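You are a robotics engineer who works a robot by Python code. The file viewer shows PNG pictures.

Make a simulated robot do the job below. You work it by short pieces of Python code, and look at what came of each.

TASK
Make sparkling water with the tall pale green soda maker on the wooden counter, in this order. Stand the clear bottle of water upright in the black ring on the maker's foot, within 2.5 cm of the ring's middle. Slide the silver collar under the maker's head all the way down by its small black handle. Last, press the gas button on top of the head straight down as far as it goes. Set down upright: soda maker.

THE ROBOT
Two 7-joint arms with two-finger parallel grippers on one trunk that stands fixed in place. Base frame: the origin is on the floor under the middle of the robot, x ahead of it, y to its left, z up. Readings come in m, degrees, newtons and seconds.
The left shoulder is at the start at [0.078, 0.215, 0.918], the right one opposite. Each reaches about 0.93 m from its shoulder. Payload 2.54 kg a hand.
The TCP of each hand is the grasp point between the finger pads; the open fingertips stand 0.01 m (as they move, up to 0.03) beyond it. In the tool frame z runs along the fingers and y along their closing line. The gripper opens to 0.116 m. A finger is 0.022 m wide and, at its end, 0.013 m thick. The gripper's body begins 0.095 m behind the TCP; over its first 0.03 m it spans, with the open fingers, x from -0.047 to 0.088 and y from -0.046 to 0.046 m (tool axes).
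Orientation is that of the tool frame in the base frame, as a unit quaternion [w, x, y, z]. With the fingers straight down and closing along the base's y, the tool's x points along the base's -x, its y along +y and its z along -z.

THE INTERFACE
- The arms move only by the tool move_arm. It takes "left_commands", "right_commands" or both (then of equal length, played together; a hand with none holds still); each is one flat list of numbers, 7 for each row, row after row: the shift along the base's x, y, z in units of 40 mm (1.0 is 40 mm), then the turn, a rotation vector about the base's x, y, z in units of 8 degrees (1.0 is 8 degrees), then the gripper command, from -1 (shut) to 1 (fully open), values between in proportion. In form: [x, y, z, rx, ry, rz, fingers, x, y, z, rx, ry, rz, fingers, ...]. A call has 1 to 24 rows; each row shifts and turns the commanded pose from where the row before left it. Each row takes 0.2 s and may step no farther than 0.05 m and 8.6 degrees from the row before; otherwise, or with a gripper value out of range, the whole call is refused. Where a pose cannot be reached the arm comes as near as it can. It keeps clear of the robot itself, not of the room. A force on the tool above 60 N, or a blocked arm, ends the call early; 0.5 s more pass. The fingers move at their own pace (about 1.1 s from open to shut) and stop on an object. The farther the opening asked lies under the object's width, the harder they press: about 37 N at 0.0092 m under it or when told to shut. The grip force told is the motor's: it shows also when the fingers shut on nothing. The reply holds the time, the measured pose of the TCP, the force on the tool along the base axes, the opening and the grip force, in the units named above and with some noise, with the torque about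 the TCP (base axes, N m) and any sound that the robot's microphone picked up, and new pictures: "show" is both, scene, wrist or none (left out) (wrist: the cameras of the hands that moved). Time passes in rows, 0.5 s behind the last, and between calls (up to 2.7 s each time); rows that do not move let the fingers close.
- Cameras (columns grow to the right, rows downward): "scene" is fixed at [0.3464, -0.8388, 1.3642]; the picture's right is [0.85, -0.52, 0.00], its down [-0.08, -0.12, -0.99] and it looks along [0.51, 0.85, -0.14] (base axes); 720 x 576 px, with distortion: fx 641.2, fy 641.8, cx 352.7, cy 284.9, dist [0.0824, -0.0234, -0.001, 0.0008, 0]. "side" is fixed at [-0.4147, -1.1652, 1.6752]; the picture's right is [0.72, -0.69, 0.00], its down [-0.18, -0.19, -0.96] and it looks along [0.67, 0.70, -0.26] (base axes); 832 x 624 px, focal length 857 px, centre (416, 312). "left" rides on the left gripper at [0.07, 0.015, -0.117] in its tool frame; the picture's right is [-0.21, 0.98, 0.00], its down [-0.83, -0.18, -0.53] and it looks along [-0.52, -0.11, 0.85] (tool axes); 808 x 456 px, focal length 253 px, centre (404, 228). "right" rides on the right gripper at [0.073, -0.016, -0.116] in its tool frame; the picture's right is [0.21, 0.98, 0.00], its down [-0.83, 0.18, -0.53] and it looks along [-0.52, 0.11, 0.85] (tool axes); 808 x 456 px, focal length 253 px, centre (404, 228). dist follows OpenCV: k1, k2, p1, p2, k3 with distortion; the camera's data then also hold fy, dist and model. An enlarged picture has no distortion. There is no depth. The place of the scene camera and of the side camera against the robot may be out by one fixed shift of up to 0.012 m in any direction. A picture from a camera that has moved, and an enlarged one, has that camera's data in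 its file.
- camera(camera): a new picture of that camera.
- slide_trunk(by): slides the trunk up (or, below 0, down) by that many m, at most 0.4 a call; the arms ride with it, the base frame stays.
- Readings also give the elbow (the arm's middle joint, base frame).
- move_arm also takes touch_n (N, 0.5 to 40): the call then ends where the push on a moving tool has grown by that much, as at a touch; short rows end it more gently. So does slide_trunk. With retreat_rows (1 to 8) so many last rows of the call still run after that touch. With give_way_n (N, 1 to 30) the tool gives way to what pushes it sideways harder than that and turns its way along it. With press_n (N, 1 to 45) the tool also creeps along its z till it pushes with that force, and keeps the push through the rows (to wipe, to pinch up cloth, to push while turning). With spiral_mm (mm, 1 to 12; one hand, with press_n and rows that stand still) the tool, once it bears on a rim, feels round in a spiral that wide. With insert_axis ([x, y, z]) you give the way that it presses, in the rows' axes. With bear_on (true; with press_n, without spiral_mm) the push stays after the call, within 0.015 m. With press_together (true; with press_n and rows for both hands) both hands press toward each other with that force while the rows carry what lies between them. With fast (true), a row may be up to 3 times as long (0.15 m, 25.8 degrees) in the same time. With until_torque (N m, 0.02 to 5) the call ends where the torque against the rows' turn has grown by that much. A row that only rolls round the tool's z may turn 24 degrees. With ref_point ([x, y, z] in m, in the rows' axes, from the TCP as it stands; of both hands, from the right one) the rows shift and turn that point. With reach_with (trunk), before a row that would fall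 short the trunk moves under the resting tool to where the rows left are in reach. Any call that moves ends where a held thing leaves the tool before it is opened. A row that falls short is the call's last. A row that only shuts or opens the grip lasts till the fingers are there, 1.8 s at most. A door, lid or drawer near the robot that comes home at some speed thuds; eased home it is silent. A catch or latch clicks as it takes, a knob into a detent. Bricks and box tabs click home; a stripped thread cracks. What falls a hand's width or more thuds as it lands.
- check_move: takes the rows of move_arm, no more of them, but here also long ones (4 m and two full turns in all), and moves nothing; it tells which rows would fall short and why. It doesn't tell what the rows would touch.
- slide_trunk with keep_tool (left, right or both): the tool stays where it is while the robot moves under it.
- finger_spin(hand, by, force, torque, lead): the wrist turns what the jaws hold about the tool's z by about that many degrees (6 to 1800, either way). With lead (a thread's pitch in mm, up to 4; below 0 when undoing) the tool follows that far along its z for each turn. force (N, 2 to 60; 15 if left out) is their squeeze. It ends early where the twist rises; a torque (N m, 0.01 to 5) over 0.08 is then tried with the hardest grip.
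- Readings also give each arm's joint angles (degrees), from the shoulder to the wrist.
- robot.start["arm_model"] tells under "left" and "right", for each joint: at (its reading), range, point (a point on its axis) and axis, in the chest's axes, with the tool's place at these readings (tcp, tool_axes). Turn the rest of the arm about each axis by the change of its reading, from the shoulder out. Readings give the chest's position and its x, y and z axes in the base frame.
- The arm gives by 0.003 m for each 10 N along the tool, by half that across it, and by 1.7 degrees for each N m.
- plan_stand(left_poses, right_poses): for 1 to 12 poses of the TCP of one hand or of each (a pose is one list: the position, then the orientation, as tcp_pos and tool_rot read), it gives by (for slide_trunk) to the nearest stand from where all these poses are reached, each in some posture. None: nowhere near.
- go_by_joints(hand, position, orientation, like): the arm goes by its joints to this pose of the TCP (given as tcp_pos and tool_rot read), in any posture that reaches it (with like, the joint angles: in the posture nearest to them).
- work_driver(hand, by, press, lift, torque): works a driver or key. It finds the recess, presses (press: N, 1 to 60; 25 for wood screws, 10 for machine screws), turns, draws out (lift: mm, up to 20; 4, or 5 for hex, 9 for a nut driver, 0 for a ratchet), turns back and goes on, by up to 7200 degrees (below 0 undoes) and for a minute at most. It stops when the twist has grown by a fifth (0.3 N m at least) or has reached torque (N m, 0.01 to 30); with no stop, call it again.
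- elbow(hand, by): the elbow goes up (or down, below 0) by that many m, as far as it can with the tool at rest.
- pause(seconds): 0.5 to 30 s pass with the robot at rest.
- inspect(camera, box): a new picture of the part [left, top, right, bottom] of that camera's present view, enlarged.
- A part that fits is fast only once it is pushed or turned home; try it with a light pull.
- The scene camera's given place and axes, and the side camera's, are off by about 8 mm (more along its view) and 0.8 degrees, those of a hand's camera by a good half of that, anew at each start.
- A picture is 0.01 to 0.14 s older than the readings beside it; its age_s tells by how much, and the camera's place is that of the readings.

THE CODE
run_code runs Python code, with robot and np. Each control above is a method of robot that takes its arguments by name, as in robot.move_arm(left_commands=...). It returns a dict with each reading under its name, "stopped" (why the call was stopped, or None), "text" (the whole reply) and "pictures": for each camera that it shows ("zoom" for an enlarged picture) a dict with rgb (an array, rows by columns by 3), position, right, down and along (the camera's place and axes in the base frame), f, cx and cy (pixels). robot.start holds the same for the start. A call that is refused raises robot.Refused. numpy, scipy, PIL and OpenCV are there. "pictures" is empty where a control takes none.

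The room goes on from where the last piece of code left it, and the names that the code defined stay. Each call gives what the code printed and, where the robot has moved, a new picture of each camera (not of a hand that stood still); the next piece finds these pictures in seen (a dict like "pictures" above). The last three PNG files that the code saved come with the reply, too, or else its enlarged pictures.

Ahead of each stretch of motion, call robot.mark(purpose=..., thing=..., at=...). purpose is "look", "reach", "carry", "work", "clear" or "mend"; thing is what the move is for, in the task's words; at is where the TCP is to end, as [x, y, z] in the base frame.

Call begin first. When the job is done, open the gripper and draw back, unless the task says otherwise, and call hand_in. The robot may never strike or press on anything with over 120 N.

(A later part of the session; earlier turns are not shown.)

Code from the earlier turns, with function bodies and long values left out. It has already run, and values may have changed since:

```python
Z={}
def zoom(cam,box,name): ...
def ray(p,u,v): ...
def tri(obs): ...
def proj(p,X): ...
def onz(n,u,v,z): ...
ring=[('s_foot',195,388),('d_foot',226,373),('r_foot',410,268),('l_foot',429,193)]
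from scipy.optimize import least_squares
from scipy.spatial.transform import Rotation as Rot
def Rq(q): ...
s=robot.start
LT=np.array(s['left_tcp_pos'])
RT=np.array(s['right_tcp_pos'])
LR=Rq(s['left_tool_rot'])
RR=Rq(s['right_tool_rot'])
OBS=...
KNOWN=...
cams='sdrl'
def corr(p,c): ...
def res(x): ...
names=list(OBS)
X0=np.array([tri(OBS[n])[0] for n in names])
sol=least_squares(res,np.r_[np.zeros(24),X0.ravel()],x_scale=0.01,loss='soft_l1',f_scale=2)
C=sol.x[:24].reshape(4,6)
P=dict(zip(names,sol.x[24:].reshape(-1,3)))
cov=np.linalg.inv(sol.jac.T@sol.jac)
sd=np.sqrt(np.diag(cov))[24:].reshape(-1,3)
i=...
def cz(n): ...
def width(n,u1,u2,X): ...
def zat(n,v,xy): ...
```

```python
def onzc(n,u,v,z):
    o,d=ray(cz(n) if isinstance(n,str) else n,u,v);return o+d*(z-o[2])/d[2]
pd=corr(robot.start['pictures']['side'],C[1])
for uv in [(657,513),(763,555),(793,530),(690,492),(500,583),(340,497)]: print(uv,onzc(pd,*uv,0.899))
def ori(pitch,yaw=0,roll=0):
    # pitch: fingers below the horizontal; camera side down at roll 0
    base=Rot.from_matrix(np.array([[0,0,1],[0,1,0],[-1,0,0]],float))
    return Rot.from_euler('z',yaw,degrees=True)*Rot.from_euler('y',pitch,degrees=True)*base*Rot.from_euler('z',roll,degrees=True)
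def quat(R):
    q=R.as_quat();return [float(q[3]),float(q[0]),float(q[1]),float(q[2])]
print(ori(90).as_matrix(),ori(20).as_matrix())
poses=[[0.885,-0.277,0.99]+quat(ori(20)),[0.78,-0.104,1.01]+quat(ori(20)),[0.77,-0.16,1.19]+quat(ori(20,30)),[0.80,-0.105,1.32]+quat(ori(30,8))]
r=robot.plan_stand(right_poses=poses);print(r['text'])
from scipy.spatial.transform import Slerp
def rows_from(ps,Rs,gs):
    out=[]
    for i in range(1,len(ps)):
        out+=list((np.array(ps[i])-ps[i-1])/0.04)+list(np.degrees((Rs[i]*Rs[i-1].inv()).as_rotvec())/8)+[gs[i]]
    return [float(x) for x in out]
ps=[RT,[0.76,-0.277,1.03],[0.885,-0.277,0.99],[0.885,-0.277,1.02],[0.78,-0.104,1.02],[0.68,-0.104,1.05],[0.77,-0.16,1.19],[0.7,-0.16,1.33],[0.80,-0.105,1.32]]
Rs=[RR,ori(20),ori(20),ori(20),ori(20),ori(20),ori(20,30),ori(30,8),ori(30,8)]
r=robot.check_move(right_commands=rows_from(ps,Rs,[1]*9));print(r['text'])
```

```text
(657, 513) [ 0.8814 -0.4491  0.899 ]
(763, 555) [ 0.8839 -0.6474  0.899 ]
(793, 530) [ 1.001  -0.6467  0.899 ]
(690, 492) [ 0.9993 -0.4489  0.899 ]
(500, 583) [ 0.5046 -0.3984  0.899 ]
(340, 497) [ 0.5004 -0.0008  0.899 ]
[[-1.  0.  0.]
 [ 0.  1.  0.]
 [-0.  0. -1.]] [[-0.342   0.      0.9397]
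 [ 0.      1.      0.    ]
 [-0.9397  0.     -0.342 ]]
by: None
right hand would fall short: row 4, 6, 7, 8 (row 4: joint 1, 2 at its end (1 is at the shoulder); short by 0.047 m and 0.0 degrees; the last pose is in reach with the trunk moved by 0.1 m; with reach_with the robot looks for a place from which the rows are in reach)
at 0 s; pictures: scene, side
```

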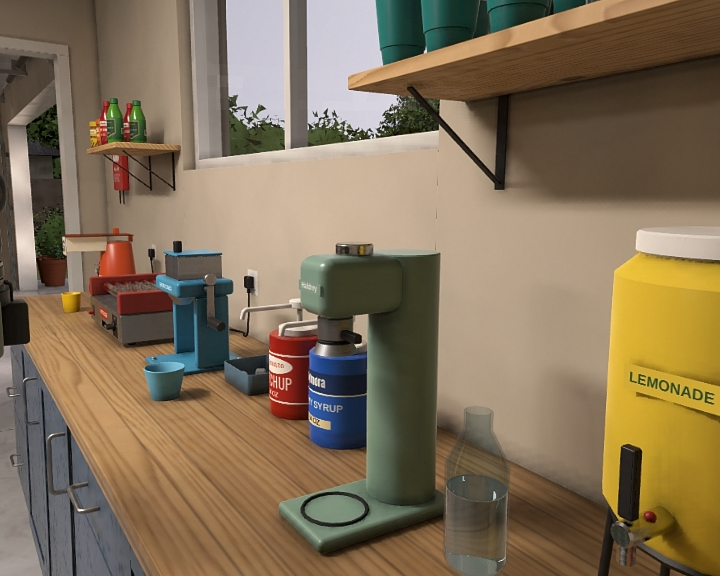

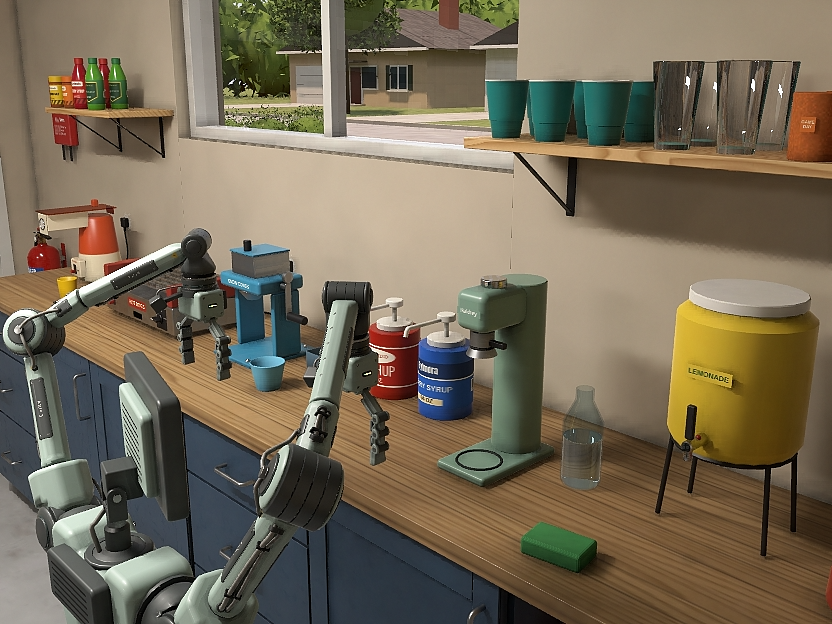

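```python
AM=robot.start['arm_model']['right']
q0=np.array(AM['at']);lo,hi=np.array(AM['range']).T
PT=np.array(AM['point']);AX=np.array(AM['axis']);AX/=np.linalg.norm(AX,axis=1)[:,None]
CH=np.array(robot.start['chest position'])
R0=Rot.from_matrix(np.array(AM['tool_axes']).T).as_matrix()
def rod(a,t):
    K=np.array([[0,-a[2],a[1]],[a[2],0,-a[0]],[-a[1],a[0],0]]);return np.eye(3)+np.sin(t)*K+(1-np.cos(t))*K@K
def fk(q,dz=0):
    R=np.eye(3);t=np.zeros(3);pts=[]
    for i in range(7):
        pts.append(R@PT[i]+t)
        Ri=rod(AX[i],np.radians(q[i]-q0[i]));t=R@(PT[i]-Ri@PT[i])+t;R=R@Ri
    off=CH+[0,0,dz]
    return R@np.array(AM['tcp'])+t+off,R@R0,np.array(pts)+off
def ik(p,R,qs,dz=0,m=2,w=1e-4):
    Rm=R.as_matrix()
    def f(q):
        a,b,_=fk(q,dz);return np.r_[(a-p),0.2*Rot.from_matrix(b@Rm.T).as_rotvec(),w*np.radians(q-qs)]
    s=least_squares(f,np.clip(qs,lo+m+1e-3,hi-m-1e-3),bounds=(lo+m,hi-m))
    return s.x,np.linalg.norm(s.fun[:6])
tests={'pick':([0.885,-0.277,0.99],[(20,0),(20,15),(30,0),(20,30)]),'place':([0.78,-0.104,1.02],[(20,0),(20,15),(20,30),(20,45)]),
'handle':([0.77,-0.16,1.18],[(0,30),(20,30),(20,45),(10,15),(0,60)]),'button':([0.795,-0.11,1.32],[(15,15),(20,20),(30,15),(30,30),(40,15)])}
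for dz in(0,0.13):
  print('dz',dz)
  for k,(p,os_) in tests.items():
    for o in os_:
        a,e=ik(np.array(p),ori(*o),np.array([-50,135,50,60,-40,50,-130.]),dz)
        b,e2=ik(np.array(p),ori(*o),np.array([100,30,-100,60,-40,50,-130.]),dz)
        print(k,o,np.round(a),round(e,3),'|',np.round(b),round(e2,3))
```

```text
dz 0
pick (20, 0) [ -64.  145.   67.   63. -113.   34. -131.] 0.0 | [ 118.   34. -117.   63. -111.   32. -130.] 0.0
pick (20, 15) [ -64.  142.   66.   59.  -78.   24. -170.] 0.004 | [ 108.   39.  -97.   59.  -90.   31. -170.] 0.003
pick (30, 0) [ -64.  145.   72.   60. -100.   41. -146.] 0.016 | [ 122.   28. -123.   53.  -84.   38. -150.] 0.0
pick (20, 30) [ -64.  139.   66.   65.  -81.   19. -170.] 0.05 | [ 108.   43.  -99.   65.  -90.   26. -170.] 0.049
place (20, 0) [ -64.  145.   82.   92. -132.   58. -110.] 0.02 | [ 124.   29. -109.   87. -126.   56. -104.] 0.0
place (20, 15) [ -56.  145.   70.   88. -117.   39. -120.] 0.0 | [ 120.   36. -103.   88. -119.   43. -123.] 0.0
place (20, 30) [ -48.  145.   55.   83.  -77.   19. -158.] 0.0 | [ 120.   40. -106.   83.  -91.   29. -155.] 0.0
place (20, 45) [ -64.  138.   79.   83.  -82.   27. -170.] 0.033 | [ 105.   42.  -85.   83.  -90.   35. -170.] 0.031
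handle (0, 30) [ -45.  138.   63.   79.  -70.   12. -170.] 0.0 | [ 124.   45.  -99.   79.  -87.   20. -163.] 0.0
handle (20, 30) [ -63.  143.  104.   67.  -90.   55. -170.] 0.012 | [ 117.   36.  -76.   67.  -90.   55. -170.] 0.012
handle (20, 45) [ -64.  140.  103.   72.  -86.   50. -170.] 0.056 | [ 112.   39.  -70.   72.  -90.   54. -170.] 0.056
handle (10, 15) [ -38.  145.   59.   79.  -97.   30. -134.] 0.0 | [ 132.   38. -105.   79. -105.   38. -137.] 0.0
handle (0, 60) [ -53.  145.   58.   50. -162.  -50.  -74.] 0.005 | [  99.   45.  -63.   82.  -90.   31. -170.] 0.086
button (15, 15) [ -50.  145.   90.   69.  -99.   40. -151.] 0.08 | [ 132.   10.  -85.   29.  -90.   57. -170.] 0.003
button (20, 20) [ -50.  145.   90.   67.  -89.   41. -160.] 0.087 | [ 131.   12.  -83.   32.  -90.   59. -170.] 0.022
button (30, 15) [ -49.  145.   90.   67.  -90.   48. -157.] 0.111 | [ 133.    6.  -85.   22.  -90.   66. -170.] 0.037
button (30, 30) [ -50.  145.   91.   64.  -78.   46. -170.] 0.106 | [ 130.   14.  -78.   36.  -90.   64. -170.] 0.062
button (40, 15) [ -48.  145.   90.   66.  -85.   52. -159.] 0.133 | [ 134.    4.  -85.   20.  -90.   72. -170.] 0.062
dz 0.13
pick (20, 0) [ -64.  145.   47.   72. -140.   22.  -92.] 0.011 | [  98.   40. -101.   70. -139.   33. -117.] 0.0
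pick (20, 15) [ -64.  145.   42.   65.  -69.    2. -167.] 0.003 | [ 106.   41. -116.   64.  -94.   12. -157.] 0.0
pick (30, 0) [ -64.  145.   51.   68. -109.   26. -124.] 0.017 | [ 111.   33. -121.   63. -107.   31. -130.] 0.0
pick (20, 30) [ -64.  145.   37.   58. -151.  -20.  -87.] 0.015 | [ 101.   44. -109.   67.  -90.   11. -170.] 0.04
place (20, 0) [ -64.  145.   64.   98. -145.   50.  -89.] 0.023 | [ 107.   32. -104.   95. -147.   60.  -95.] 0.0
place (20, 15) [ -63.  144.   61.   95. -143.   35.  -95.] 0.0 | [  99.   40.  -94.   95. -142.   45. -114.] 0.0
place (20, 30) [ -64.  140.   60.   91. -125.   15. -121.] 0.0 | [ 100.   44.  -96.   91. -119.   26. -141.] 0.0
place (20, 45) [ -57.  145.   43.   81. -156.  -15.  -87.] 0.0 | [ 105.   45. -104.   88.  -90.   16. -170.] 0.023
handle (0, 30) [ -37.  144.   31.   92.  -58.  -18. -170.] 0.0 | [  98.   52.  -80.   92. -120.   19. -145.] 0.0
handle (20, 30) [ -53.  136.   68.   82.  -75.   29. -170.] 0.0 | [ 121.   46. -102.   82.  -82.   34. -168.] 0.0
handle (20, 45) [ -64.  132.   84.   85.  -83.   33. -170.] 0.045 | [ 105.   47.  -80.   85.  -90.   40. -170.] 0.044
handle (10, 15) [ -55.  135.   70.   94. -132.   33. -112.] 0.0 | [ 111.   47.  -91.   94. -132.   41. -123.] 0.0
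handle (0, 60) [ -51.  145.   36.   64. -132.  -50. -101.] 0.0 | [ 128.   36. -143.   64. -133.  -50. -101.] 0.0
button (15, 15) [ -58.  145.   90.   75. -108.   44. -142.] 0.03 | [ 136.   26. -113.   66.  -89.   38. -144.] 0.0
button (20, 20) [ -57.  145.   90.   72.  -96.   44. -154.] 0.035 | [ 134.   25. -108.   59.  -76.   43. -161.] 0.0
button (30, 15) [ -55.  145.   90.   72.  -95.   51. -152.] 0.06 | [ 135.   16. -111.   45.  -69.   57. -165.] 0.0
button (30, 30) [ -56.  145.   91.   67.  -81.   49. -170.] 0.053 | [ 121.   23.  -78.   52.  -90.   63. -170.] 0.025
button (40, 15) [ -54.  145.   90.   71.  -90.   56. -155.] 0.082 | [ 126.    9.  -84.   30.  -90.   76. -170.] 0.01
at 0 s; pictures: none, as the robot has not moved
```

```python
poses=[[0.885,-0.277,0.99]+quat(ori(20,5)),[0.78,-0.104,1.01]+quat(ori(20,15)),[0.775,-0.165,1.195]+quat(ori(8,30)),[0.79,-0.108,1.32]+quat(ori(25,12))]
r=robot.plan_stand(right_poses=poses);print(r['text'])
dz=0.125
for p in [np.array([0.62,-0.29,1.09]),np.array([0.70,-0.29,1.06])]:
  for seed in ([90,50,-90,100,-140,50,-110.],[100,45,-100,100,-130,50,-110.]):
    qe,e=ik(p,ori(20,5),np.array(seed),dz);print(p,np.round(qe),round(e,4))
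    for t in np.linspace(0,1,9):
        a,b,pts=fk(q0+(qe-q0)*t,dz);print('  ',round(t,2),a,'elbow',pts[3],'z',np.round(b[:,2],2))
```

```text
by: 0.1
[ 0.62 -0.29  1.09] [ 103.   76.  -81.  124. -127.   58. -125.] 0.0
   0.0 [ 0.356  -0.2164  1.2499] elbow [ 0.1239 -0.4119  1.3304] z [-0. -0. -1.]
   0.12 [ 0.3746 -0.3249  1.2416] elbow [ 0.0627 -0.4557  1.2987] z [ 0.22 -0.02 -0.98]
   0.25 [ 0.3832 -0.4258  1.2122] elbow [ 0.02   -0.4938  1.2491] z [ 0.37 -0.06 -0.93]
   0.38 [ 0.398  -0.4991  1.1634] elbow [ 0.001  -0.5249  1.1902] z [ 0.47 -0.1  -0.87]
   0.5 [ 0.4312 -0.533   1.1092] elbow [ 0.0074 -0.5478  1.1321] z [ 0.56 -0.12 -0.82]
   0.62 [ 0.4834 -0.5236  1.068 ] elbow [ 0.0361 -0.5618  1.0848] z [ 0.65 -0.13 -0.75]
   0.75 [ 0.5435 -0.4741  1.0524] elbow [ 0.0809 -0.5666  1.0563] z [ 0.76 -0.1  -0.64]
   0.88 [ 0.5943 -0.3921  1.0635] elbow [ 0.1326 -0.5625  1.0513] z [ 0.86 -0.04 -0.5 ]
   1.0 [ 0.62 -0.29  1.09] elbow [ 0.1811 -0.5503  1.0706] z [ 0.94  0.08 -0.34]
[ 0.62 -0.29  1.09] [ 113.   76.  -92.  124. -127.   56. -123.] 0.0
   0.0 [ 0.356  -0.2164  1.2499] elbow [ 0.1239 -0.4119  1.3304] z [-0. -0. -1.]
   0.12 [ 0.3726 -0.3296  1.2429] elbow [ 0.0575 -0.4558  1.2982] z [ 0.23 -0.02 -0.97]
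   0.25 [ 0.3785 -0.4347  1.2122] elbow [ 0.0117 -0.4942  1.246 ] z [ 0.38 -0.06 -0.92]
   0.38 [ 0.3925 -0.5092  1.1597] elbow [-0.0077 -0.5254  1.1842] z [ 0.48 -0.09 -0.87]
   0.5 [ 0.428  -0.5406  1.1024] elbow [ 0.0007 -0.5483  1.1245] z [ 0.57 -0.11 -0.81]
   0.62 [ 0.4838 -0.5266  1.061 ] elbow [ 0.0326 -0.562   1.0783] z [ 0.66 -0.11 -0.74]
   0.75 [ 0.5463 -0.4722  1.0482] elbow [ 0.0799 -0.5666  1.0541] z [ 0.77 -0.09 -0.64]
   0.88 [ 0.5965 -0.3883  1.0626] elbow [ 0.1315 -0.5625  1.0563] z [ 0.87 -0.03 -0.5 ]
   1.0 [ 0.62 -0.29  1.09] elbow [ 0.1758 -0.5505  1.0839] z [ 0.94  0.08 -0.34]
[ 0.7  -0.29  1.06] [ 100.   67.  -86.  111. -133.   50. -125.] 0.0
   0.0 [ 0.356  -0.2164  1.2499] elbow [ 0.1239 -0.4119  1.3304] z [-0. -0. -1.]
   0.12 [ 0.3844 -0.3348  1.2436] elbow [ 0.0652 -0.4605  1.2942] z [ 0.24  0.01 -0.97]
   0.25 [ 0.4005 -0.4476  1.211 ] elbow [ 0.0268 -0.5018  1.2398] z [ 0.4  -0.03 -0.91]
   0.38 [ 0.4227 -0.5302  1.1537] elbow [ 0.0142 -0.5339  1.1767] z [ 0.51 -0.07 -0.86]
   0.5 [ 0.4653 -0.5676  1.0889] elbow [ 0.0286 -0.5555  1.1163] z [ 0.58 -0.1  -0.81]
   0.62 [ 0.5293 -0.5557  1.0391] elbow [ 0.0662 -0.5656  1.0692] z [ 0.67 -0.11 -0.74]
   0.75 [ 0.6024 -0.4984  1.0192] elbow [ 0.1194 -0.5644  1.0438] z [ 0.76 -0.1  -0.64]
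   0.88 [ 0.6652 -0.405   1.0307] elbow [ 0.1779 -0.5524  1.0445] z [ 0.86 -0.04 -0.5 ]
   1.0 [ 0.7  -0.29  1.06] elbow [ 0.2307 -0.5307  1.0713] z [ 0.94  0.08 -0.34]
[ 0.7  -0.29  1.06] [ 109.   67.  -96.  111. -133.   48. -122.] 0.0
   0.0 [ 0.356  -0.2164  1.2499] elbow [ 0.1239 -0.4119  1.3304] z [-0. -0. -1.]
   0.12 [ 0.3831 -0.3395  1.2444] elbow [ 0.0606 -0.4608  1.2936] z [ 0.25  0.01 -0.97]
   0.25 [ 0.397  -0.4564  1.2099] elbow [ 0.0197 -0.5024  1.237 ] z [ 0.41 -0.02 -0.91]
   0.38 [ 0.419  -0.5396  1.1483] elbow [ 0.0073 -0.5346  1.1715] z [ 0.52 -0.06 -0.85]
   0.5 [ 0.4645 -0.5736  1.0805] elbow [ 0.024  -0.556   1.1104] z [ 0.59 -0.09 -0.8 ]
   0.62 [ 0.5325 -0.5559  1.031 ] elbow [ 0.065  -0.5658  1.0657] z [ 0.67 -0.1  -0.73]
   0.75 [ 0.6075 -0.4933  1.0148] elbow [ 0.1205 -0.5643  1.046 ] z [ 0.77 -0.08 -0.63]
   0.88 [ 0.6686 -0.3986  1.0301] elbow [ 0.1783 -0.5521  1.0551] z [ 0.87 -0.03 -0.5 ]
   1.0 [ 0.7  -0.29  1.06] elbow [ 0.2259 -0.5306  1.0914] z [ 0.94  0.08 -0.34]
at 0 s; pictures: scene, side
```

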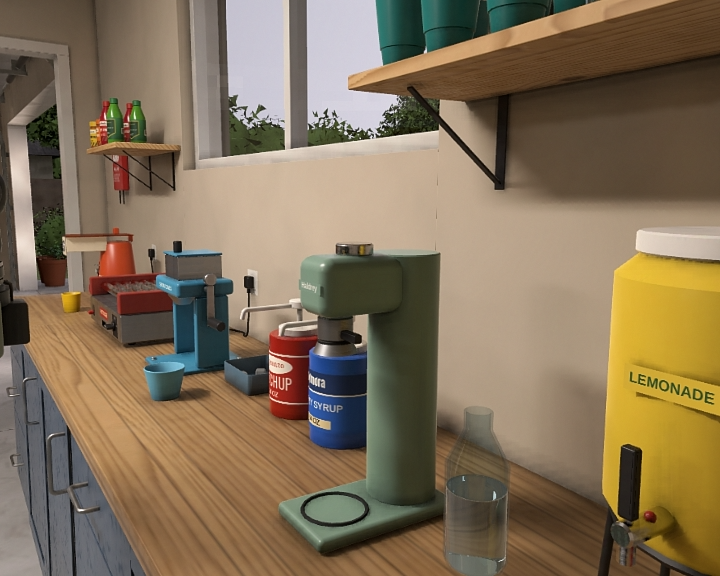

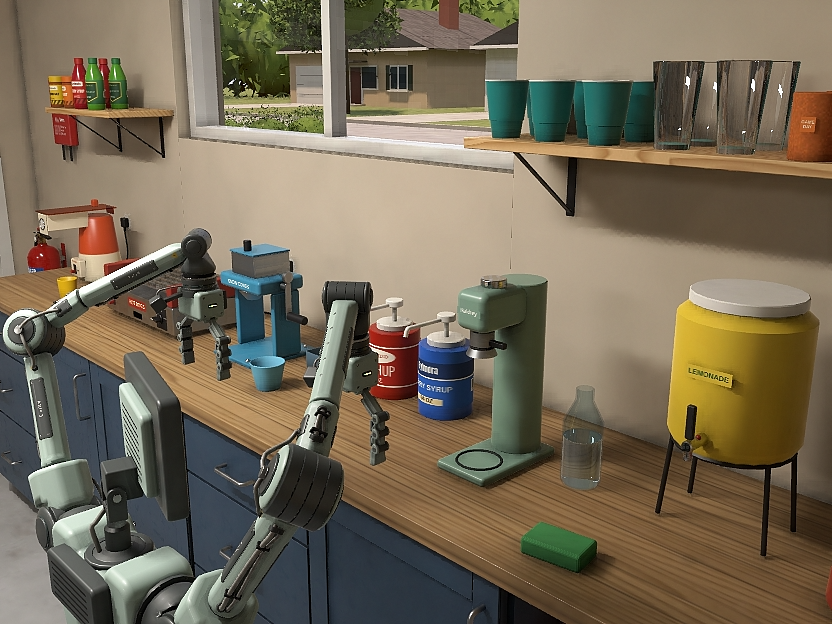

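```python
dz=0.12
p0=fk(q0,dz)[0]
for p in [np.array([0.62,-0.30,1.10]),np.array([0.68,-0.30,1.08])]:
  for j1 in (40,55,70,85,100):
    qe,e=ik(p,ori(20,5),np.array([j1,70,20-j1,115,-130,55,-125.]),dz,w=1e-3)
    path=np.array([fk(q0+(qe-q0)*t,dz)[0] for t in np.linspace(0,1,21)])
    u=(p-p0)/np.linalg.norm(p-p0);dev=np.linalg.norm(np.cross(path-p0,u),axis=1).max()
    print(p,np.round(qe),round(e,4),'dev',round(dev,3),'minz',path[:,2].min().round(3),'elbow',fk(qe,dz)[2][3])
```

```text
[ 0.62 -0.3   1.1 ] [  60.   64.  -27.  123. -129.   74. -141.] 0.0 dev 0.233 minz 1.063 elbow [ 0.2271 -0.527   0.9733]
[ 0.62 -0.3   1.1 ] [  67.   69.  -36.  123. -127.   69. -137.] 0.0 dev 0.239 minz 1.066 elbow [ 0.2127 -0.5376  0.9982]
[ 0.62 -0.3   1.1 ] [  77.   72.  -48.  123. -126.   65. -134.] 0.0 dev 0.25 minz 1.067 elbow [ 0.1989 -0.5451  1.0238]
[ 0.62 -0.3   1.1 ] [  89.   75.  -63.  123. -125.   62. -131.] 0.0 dev 0.264 minz 1.065 elbow [ 0.1877 -0.5492  1.0462]
[ 0.62 -0.3   1.1 ] [ 103.   76.  -78.  123. -124.   59. -129.] 0.0 dev 0.279 minz 1.06 elbow [ 0.1786 -0.5511  1.0655]
[ 0.68 -0.3   1.08] [  61.   58.  -31.  113. -134.   69. -145.] 0.0 dev 0.269 minz 1.039 elbow [ 0.2591 -0.5059  0.9585]
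[ 0.68 -0.3   1.08] [  67.   62.  -40.  113. -132.   65. -141.] 0.0 dev 0.274 minz 1.042 elbow [ 0.2475 -0.5185  0.984 ]
[ 0.68 -0.3   1.08] [  76.   66.  -52.  113. -131.   61. -137.] 0.0 dev 0.283 minz 1.043 elbow [ 0.2359 -0.5284  1.0121]
[ 0.68 -0.3   1.08] [  87.   68.  -66.  113. -130.   57. -133.] 0.0 dev 0.294 minz 1.042 elbow [ 0.2254 -0.5345  1.0395]
[ 0.68 -0.3   1.08] [ 100.   70.  -81.  113. -129.   53. -129.] 0.0 dev 0.307 minz 1.037 elbow [ 0.2164 -0.5374  1.0653]
at 0 s; pictures: none, as the robot has not moved
```

```python
def st(r):
    print('stopped:',r['stopped'],'| t',r['clock'])
    for k in['right_tcp_pos','right_tool_rot','right_ft_force','right_wrist_torque','right_finger_gap','right_gripper_force','right_joint angles','right_elbow','chest position']:
        print('  ',k,r.get(k))
robot.mark(purpose='reach',thing='clear bottle of water',at=[0.885,-0.277,0.99])
r=robot.slide_trunk(by=0.12);st(r)
p1=np.array([0.60,-0.35,1.10]);R1=ori(20,10)
qe,e=ik(p1,R1,np.array([75,72,-48,120,-126,60,-134.]),0.12,w=1e-3);print(qe,e)
try:
    r=robot.go_by_joints(hand='right',position=[float(x) for x in p1],orientation=quat(R1),like=[float(x) for x in qe]);print(r['text'])
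except robot.Refused as ex: print('refused',ex)
```

```text
stopped: None | t 2.0
   right_tcp_pos [0.3564, -0.2154, 1.2451]
   right_tool_rot [0.0, 0.0, 1.0, 0.0]
   right_ft_force [0.7, 0.2, 0.1]
   right_wrist_torque [0.0, 0.01, -0.02]
   right_finger_gap 0.116
   right_gripper_force 0.0
   right_joint angles [-6.5, 143.5, 51.1, 88.6, -30.2, 114.1, -138.0]
   right_elbow [0.1246, -0.412, 1.3261]
   chest position [0.0481, -0.0007, 1.0384]
[  74.1438   84.6883  -47.0842  120.4757 -111.0315   51.7319 -146.7933] 5.644634223351335e-06
clock: 5.0
left_tcp_pos: [0.3554, 0.2159, 1.264]
left_tool_rot: [0.002, -0.001, 1.0, -0.002]
left_ft_force: [1.2, 0.3, 0.5]
left_wrist_torque: [-0.03, 0.0, -0.01]
left_finger_gap: 0.1158
left_gripper_force: 0.1
left_joint angles: [-4.4, 146.7, 47.5, 84.6, -28.2, 115.1, -141.5]
left_elbow: [0.1134, 0.3948, 1.3355]
right_tcp_pos: [0.6008, -0.3499, 1.1]
right_tool_rot: [0.569, -0.073, 0.817, 0.05]
right_ft_force: [0.1, -0.3, -0.6]
right_wrist_torque: [-0.03, 0.0, -0.04]
right_finger_gap: 0.116
right_gripper_force: 0.1
right_joint angles: [8.1, 130.0, -6.4, 120.2, -115.8, 10.0, -114.4]
right_elbow: [0.0656, -0.486, 1.2609]
trunk travel left (down, up): [-0.275, 0.014]
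chest position: [0.048, -0.0005, 1.0384]
chest axes: [[1.0, 0.0, 0.0001], [0.0, 1.0, -0.0003], [-0.0001, 0.0003, 1.0]]
at 5 s; pictures: scene, right, left, side
```

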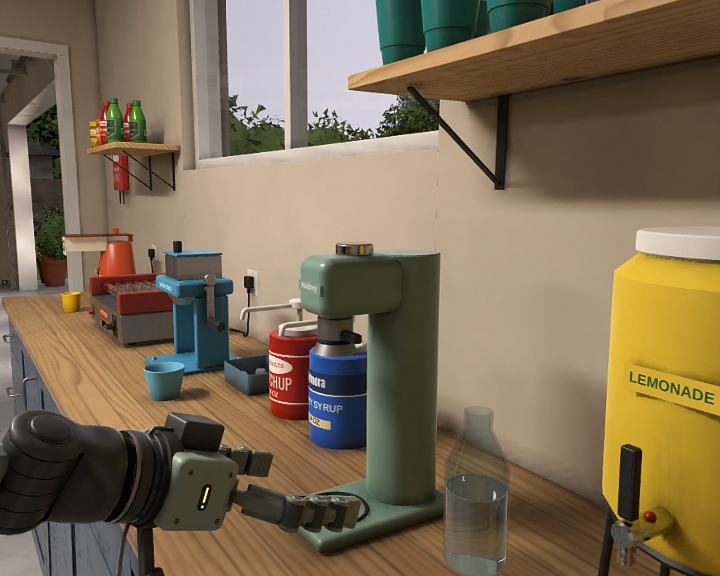

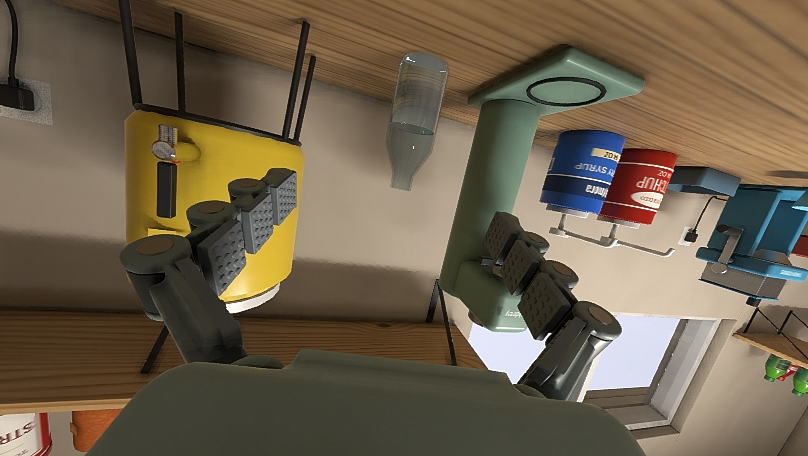

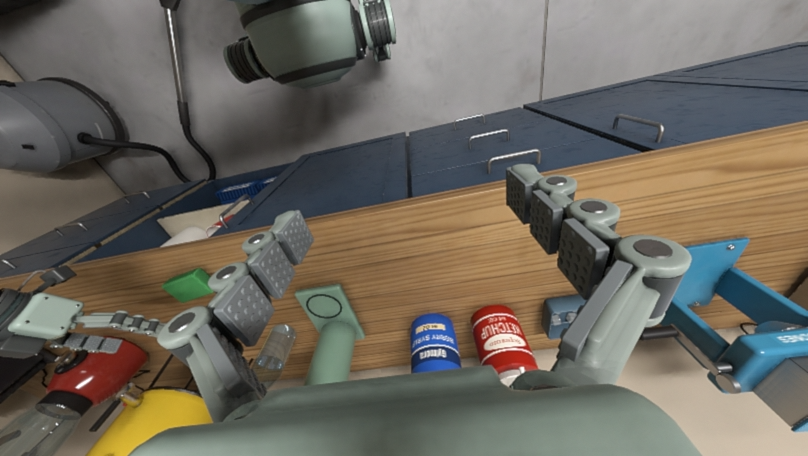

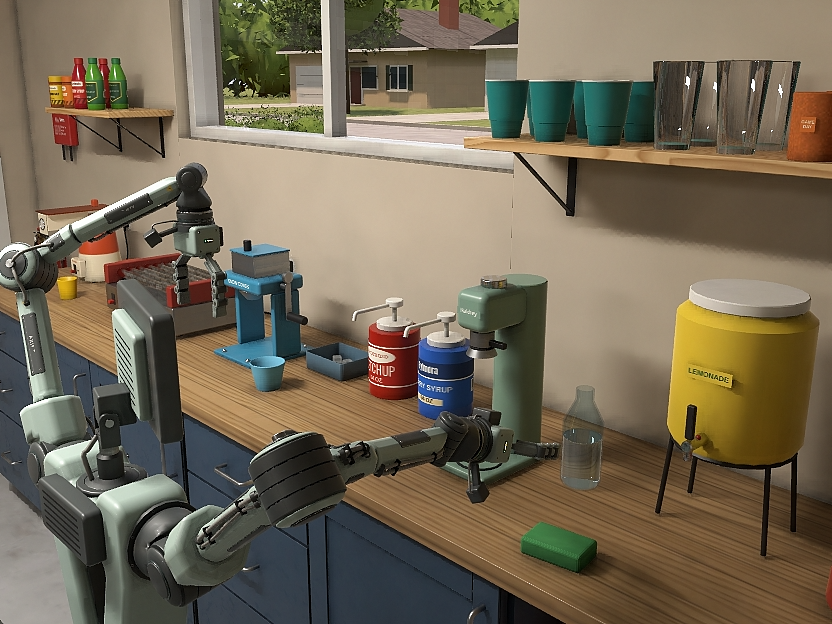

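```python
zoom('right',[340,35,500,205],'r2_bot')
zoom('right',[460,30,660,140],'r2_foot')
zoom('scene',[150,400,380,576],'s2_hand')
qc=np.array(r['right_joint angles']);dz=0.12
print(fk(qc,dz)[0])
p0=fk(qc,dz)[0]
for p in [np.array([0.66,-0.32,1.08]),np.array([0.72,-0.305,1.06]),np.array([0.76,-0.30,1.045])]:
  for j1 in (55,70,85,100):
    qe,e=ik(p,ori(20,10),np.array([j1,65,20-j1,105,-125,45,-135.]),dz,w=1e-3)
    path=np.array([fk(qc+(qe-qc)*t,dz)[0] for t in np.linspace(0,1,21)])
    u=(p-p0)/np.linalg.norm(p-p0);dev=np.linalg.norm(np.cross(path-p0,u),axis=1).max()
    print(p,np.round(qe),round(e,4),'dev',round(dev,3),'minz',path[:,2].min().round(3),'mid',path[10],'elbow',fk(qe,dz)[2][3])
```

```text
r2_bot (456, 808, 3) {'position': array([ 0.4709, -0.39  ,  1.0721]), 'right': array([-0.2438,  0.9484, -0.2024]), 'down': array([-0.2452,  0.1416,  0.9591]), 'along': array([0.9384, 0.2835, 0.198 ]), 'f': 678.5, 'cx': 361.1, 'cy': 517.7, 'age_s': 0.037}
r2_foot (456, 808, 3) {'position': array([ 0.4709, -0.39  ,  1.0721]), 'right': array([-0.2438,  0.9484, -0.2024]), 'down': array([-0.2452,  0.1416,  0.9591]), 'along': array([0.9384, 0.2835, 0.198 ]), 'f': 1021.9, 'cx': -226.2, 'cy': 805.7, 'age_s': 0.037}
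s2_hand (579, 720, 3) {'position': array([ 0.3464, -0.8388,  1.3642]), 'right': array([ 0.8547, -0.5191,  0.    ]), 'down': array([-0.0751, -0.1237, -0.9895]), 'along': array([ 0.5137,  0.8457, -0.1447]), 'f': 2024.0, 'cx': 634.0, 'cy': -336.2, 'age_s': 0.048}
[ 0.6003 -0.3509  1.0999]
[ 0.66 -0.32  1.08] [  63.   69.  -36.  114. -122.   58. -148.] 0.0 dev 0.089 minz 1.07 mid [ 0.6048 -0.4446  1.086 ] elbow [ 0.2086 -0.5382  0.9904]
[ 0.66 -0.32  1.08] [  74.   73.  -50.  114. -121.   54. -145.] 0.0 dev 0.098 minz 1.067 mid [ 0.5988 -0.4557  1.0821] elbow [ 0.1968 -0.5455  1.0169]
[ 0.66 -0.32  1.08] [  86.   75.  -65.  114. -120.   50. -142.] 0.0 dev 0.107 minz 1.062 mid [ 0.5927 -0.4672  1.0764] elbow [ 0.1877 -0.5494  1.0398]
[ 0.66 -0.32  1.08] [ 100.   76.  -80.  114. -119.   47. -139.] 0.0 dev 0.116 minz 1.055 mid [ 0.5876 -0.4764  1.0691] elbow [ 0.1804 -0.551   1.0596]
[ 0.72  -0.305  1.06 ] [  66.   60.  -41.  104. -128.   56. -150.] 0.0 dev 0.124 minz 1.048 mid [ 0.6265 -0.4699  1.0731] elbow [ 0.2569 -0.5113  0.9748]
[ 0.72  -0.305  1.06 ] [  74.   63.  -53.  104. -126.   52. -146.] 0.0 dev 0.132 minz 1.044 mid [ 0.6216 -0.4775  1.0675] elbow [ 0.2467 -0.5218  1.0037]
[ 0.72  -0.305  1.06 ] [  85.   66.  -67.  104. -125.   47. -142.] 0.0 dev 0.14 minz 1.038 mid [ 0.6167 -0.4851  1.06  ] elbow [ 0.2378 -0.5285  1.0327]
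[ 0.72  -0.305  1.06 ] [  97.   67.  -82.  104. -124.   43. -138.] 0.0 dev 0.147 minz 1.031 mid [ 0.6131 -0.4902  1.0505] elbow [ 0.2302 -0.5315  1.0603]
[ 0.76  -0.3    1.045] [  67.   54.  -44.   97. -130.   54. -153.] 0.0 dev 0.148 minz 1.032 mid [ 0.6408 -0.4898  1.0663] elbow [ 0.2826 -0.4925  0.9683]
[ 0.76  -0.3    1.045] [  75.   58.  -55.   97. -128.   49. -148.] 0.0 dev 0.155 minz 1.028 mid [ 0.6365 -0.4955  1.0591] elbow [ 0.2741 -0.5042  0.9973]
[ 0.76  -0.3    1.045] [  85.   61.  -69.   97. -126.   45. -144.] 0.0 dev 0.161 minz 1.021 mid [ 0.6324 -0.5009  1.0499] elbow [ 0.2663 -0.512   1.0277]
[ 0.76  -0.3    1.045] [  96.   62.  -83.   97. -125.   40. -139.] 0.0 dev 0.167 minz 1.013 mid [ 0.6296 -0.5036  1.0387] elbow [ 0.2597 -0.5156  1.058 ]
at 5 s; pictures: r2_bot.png, r2_foot.png, s2_hand.png
```

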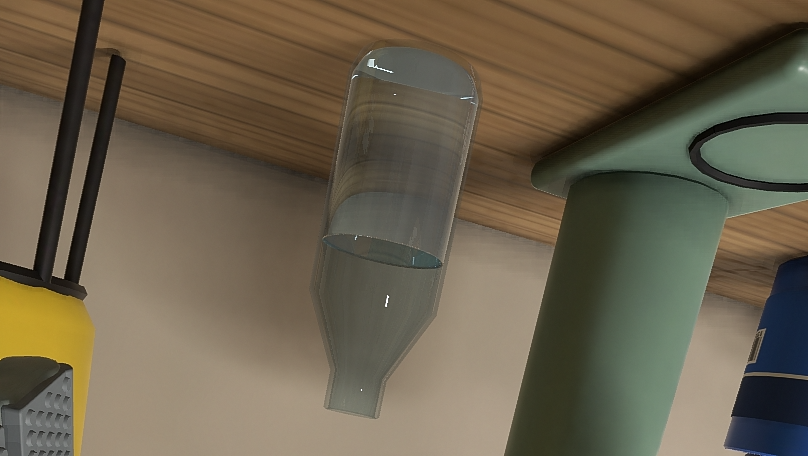

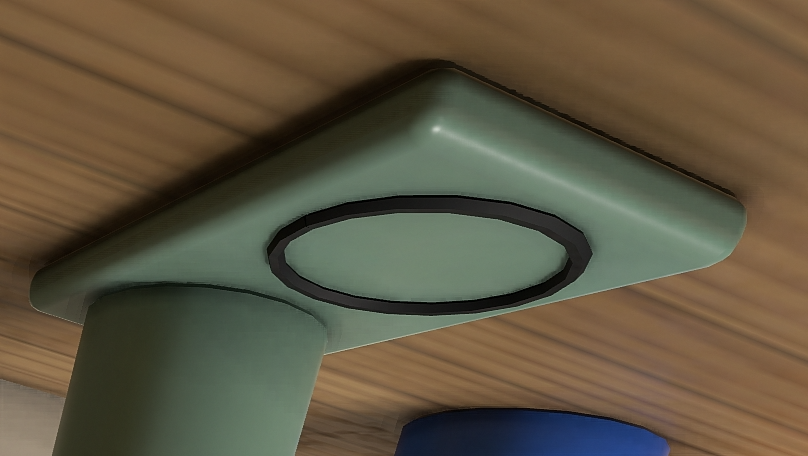

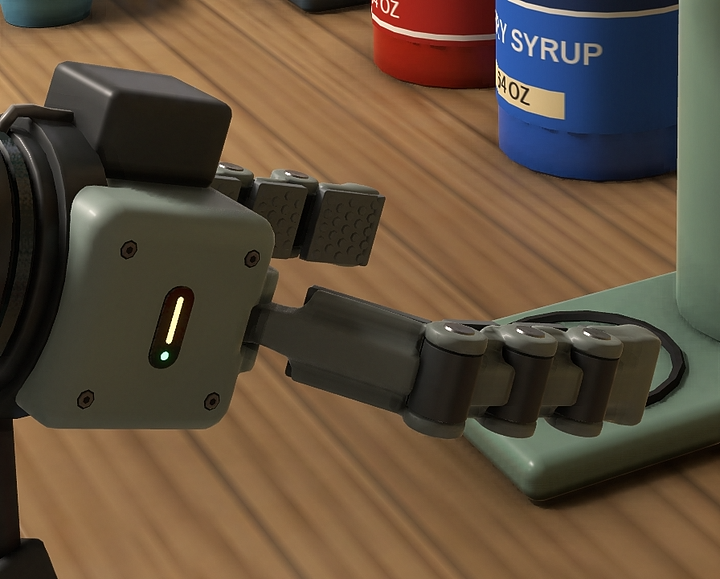

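```python
def corr(p,c):
    # correction in the camera's own frame
    B=np.array([p['right'],p['down'],p['along']]).T
    R=Rot.from_rotvec(B@c[3:]);q=dict(p)
    q['position']=p['position']+B@c[:3]
    for k in('right','down','along'):q[k]=R.apply(p[k])
    return q
T2=np.array(r['right_tcp_pos']);R2=Rq(r['right_tool_rot'])
KNOWN+=[('s2_hand',375,231,T2+R2.apply([0,0.058,0.01])),('s2_hand',651,381,T2+R2.apply([0,-0.071,0.01]))]
OBS['ring']=ring+[('r2_foot',428,256)]
OBS['FR']=OBS['FR']+[('r2_foot',446,64)]
OBS['btop']+=[('r2_bot',351,413)]
OBS['water']+=[('r2_bot',383,251)]
def fit(show=True):
    global names,sol,C,P
    names=list(OBS)
    X0=np.array([tri(OBS[n])[0] for n in names])
    sol=least_squares(res,np.r_[np.zeros(24),X0.ravel()],x_scale=0.01,loss='soft_l1',f_scale=2)
    C=sol.x[:24].reshape(4,6);P=dict(zip(names,sol.x[24:].reshape(-1,3)))
    print(sol.cost,len(sol.fun));print(np.c_[C[:,:3],np.degrees(C[:,3:])])
    cov=np.linalg.inv(sol.jac.T@sol.jac);sd=np.sqrt(np.diag(cov))[24:].reshape(-1,3)
    i=24
    for n,d in zip(names,sd):
        k=2*len(OBS[n])
        if not n.startswith(('sp','bo','cup')): print(n,P[n],d,np.round(sol.fun[i:i+k],1))
        i+=k
    print(np.round(sol.fun[i:],1))
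fit()
print('bottle d',width('d_foot',568,743,P['water']),'shoulder',zat('d_foot',213,P['btop']),'bottom',zat('d_foot',470,P['btop']))
```

```text
20.507695653894856 156
[[ 0.0066  0.0031 -0.0051  0.2641  0.5462 -0.2151]
 [ 0.0052  0.0016 -0.0058 -0.1791 -0.0682 -0.1592]
 [ 0.0016  0.0056 -0.0051 -0.0533  0.119   0.2093]
 [-0.0001  0.006   0.0029 -0.3714 -0.1075  0.0569]]
ring [ 0.7826 -0.1034  0.9207] [0.0015 0.002  0.0014] [-0.6  0.7 -0.3  0.3 -0.4  0.1  0.5  1.1 -0.  -0. ]
FR [ 0.7272 -0.1649  0.9021] [0.0019 0.0021 0.0016] [ 0.6  0.6 -0.2 -0.3  0.2  0.1 -0.2  0.4  0.5 -0.1]
FL [ 0.7259 -0.0421  0.9021] [0.002  0.0023 0.0016] [ 0.2 -0.1  0.1 -0.2  0.3  0.3 -0.3 -0.6]
btop [ 0.8816 -0.2822  1.0992] [0.0023 0.0019 0.0015] [-0.2  0.6  0.6 -0.2  0.2  0.3]
water [ 0.8817 -0.2824  1.0005] [0.0024 0.0019 0.0016] [-0.5 -0.6  0.5  0.2  0.2 -0.3]
button [ 0.8135 -0.1028  1.2945] [0.0037 0.0043 0.0019] [ 0.  -0.1 -0.   0.1]
hend [ 0.7842 -0.161   1.1751] [0.0035 0.0042 0.002 ] [-0.1  0.2  0.1 -0.2]
cbot [ 0.7826 -0.1034  1.1469] [0.0015 0.0021 0.0014] [-0.1  0.1  0.1 -0.1]
ctop [ 0.888  -0.1163  1.281 ] [0.0046 0.0048 0.0021] [ 0.5 -0.9 -0.5  0.9]
label_tr [ 0.743  -0.1324  1.2464] [0.0032 0.004  0.0018] [-0.   0.1  0.  -0.1]
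label_bl [ 0.7427 -0.0737  1.2324] [0.0031 0.004  0.0018] [-0.2  0.4  0.1 -0.4]
[ 0.1 -0.1  0.8  0.1 -0.5  0.2  0.2 -0.3  0.5 -0.1 -0.1  0.2 -0.  -0.
  0.   0.  -0.2 -0. ]
bottle d 0.08012970366938932 shoulder 1.0315 bottom 0.9005
at 5 s; pictures: none, as the robot has not moved
```

```python
p1=np.array([0.68,-0.318,1.07]);R1=ori(20,10)
qe,e=ik(p1,R1,np.array([72,68,-48,110,-122,52,-146.]),0.12,w=1e-3);print(qe,e)
robot.mark(purpose='reach',thing='clear bottle of water',at=[0.882,-0.282,0.995])
try:
    r=robot.go_by_joints(hand='right',position=[float(x) for x in p1],orientation=quat(R1),like=[float(x) for x in qe]);st(r)
except robot.Refused as ex: print('refused',ex)
```

```text
[  71.5233   69.3333  -48.5065  110.9564 -123.0636   53.3696 -145.7449] 3.3741784124300027e-07
stopped: None | t 10.2
   right_tcp_pos [0.6799, -0.3173, 1.0697]
   right_tool_rot [0.572, -0.071, 0.816, 0.049]
   right_ft_force [-0.7, -0.5, 0.3]
   right_wrist_torque [0.04, -0.01, 0.0]
   right_finger_gap 0.116
   right_gripper_force 0.1
   right_joint angles [136.2, 70.8, -125.8, 111.0, -121.2, 34.4, -129.0]
   right_elbow [0.1779, -0.541, 1.1264]
   chest position [0.0478, 0.0001, 1.0413]
at 10 s; pictures: scene, right, side
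```

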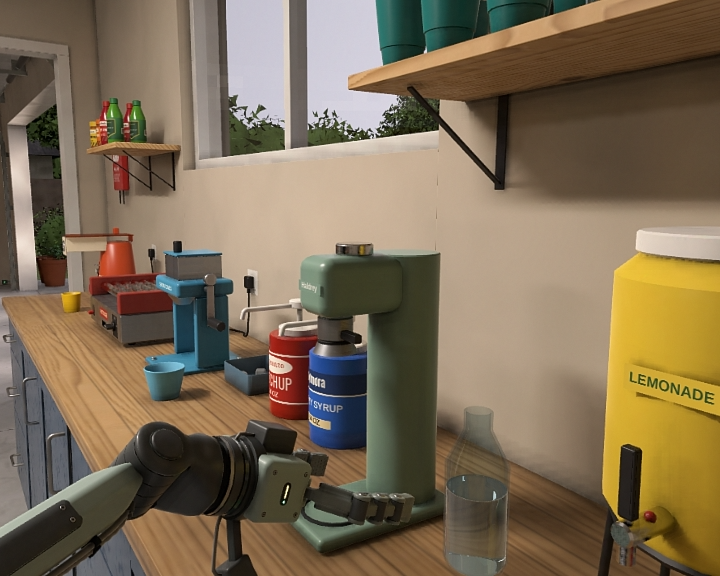

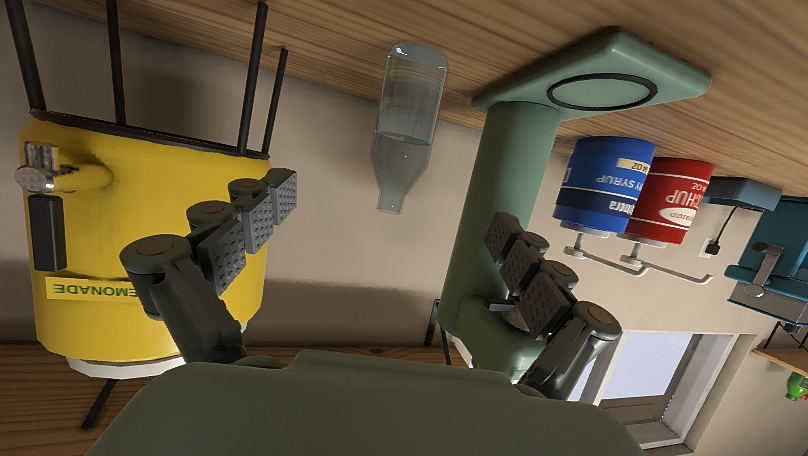

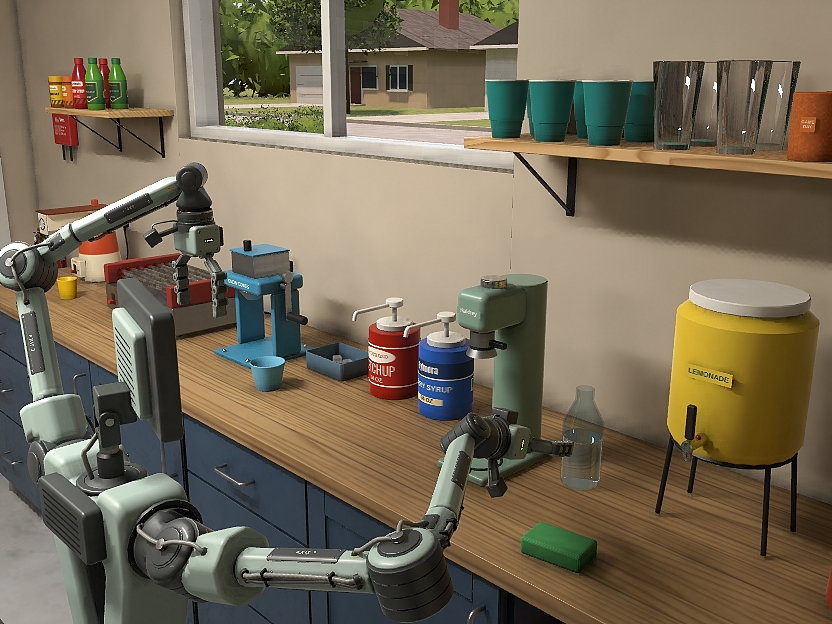

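```python
zoom('right',[330,30,490,225],'r3_bot')
zoom('right',[465,15,725,150],'r3_foot')
zoom('right',[430,270,580,400],'r3_head')
Tc=np.array(r['right_tcp_pos']);Rc=Rq(r['right_tool_rot'])
ps=[Tc,[0.885,-0.282,0.995],[0.885,-0.282,1.03],[0.786,-0.104,1.03],[0.786,-0.104,1.012],[0.69,-0.12,1.05],[0.775,-0.165,1.20],[0.775,-0.165,1.15],[0.72,-0.2,1.33],[0.795,-0.108,1.32],[0.795,-0.108,1.29]]
Rs=[Rc]+[ori(20,10)]*5+[ori(8,30)]*2+[ori(25,12)]*3
print(robot.check_move(right_commands=rows_from(ps,Rs,[1]*11))['text'])
```

```text
r3_bot (456, 808, 3) {'position': array([ 0.5508, -0.3568,  1.0403]), 'right': array([-0.2402,  0.9489, -0.2049]), 'down': array([-0.2492,  0.1436,  0.9578]), 'along': array([0.9382, 0.281 , 0.202 ]), 'f': 591.5, 'cx': 390.0, 'cy': 463.0, 'age_s': 0.026}
r3_foot (456, 808, 3) {'position': array([ 0.5508, -0.3568,  1.0403]), 'right': array([-0.2402,  0.9489, -0.2049]), 'down': array([-0.2492,  0.1436,  0.9578]), 'along': array([0.9382, 0.281 , 0.202 ]), 'f': 786.1, 'cx': -189.6, 'cy': 680.2, 'age_s': 0.026}
r3_head (456, 808, 3) {'position': array([ 0.5508, -0.3568,  1.0403]), 'right': array([-0.2402,  0.9489, -0.2049]), 'down': array([-0.2492,  0.1436,  0.9578]), 'along': array([0.9382, 0.281 , 0.202 ]), 'f': 887.3, 'cx': 49.7, 'cy': -147.3, 'age_s': 0.026}
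every row is in reach
at 10 s; pictures: scene, side, r3_bot.png, r3_foot.png, r3_head.png
```

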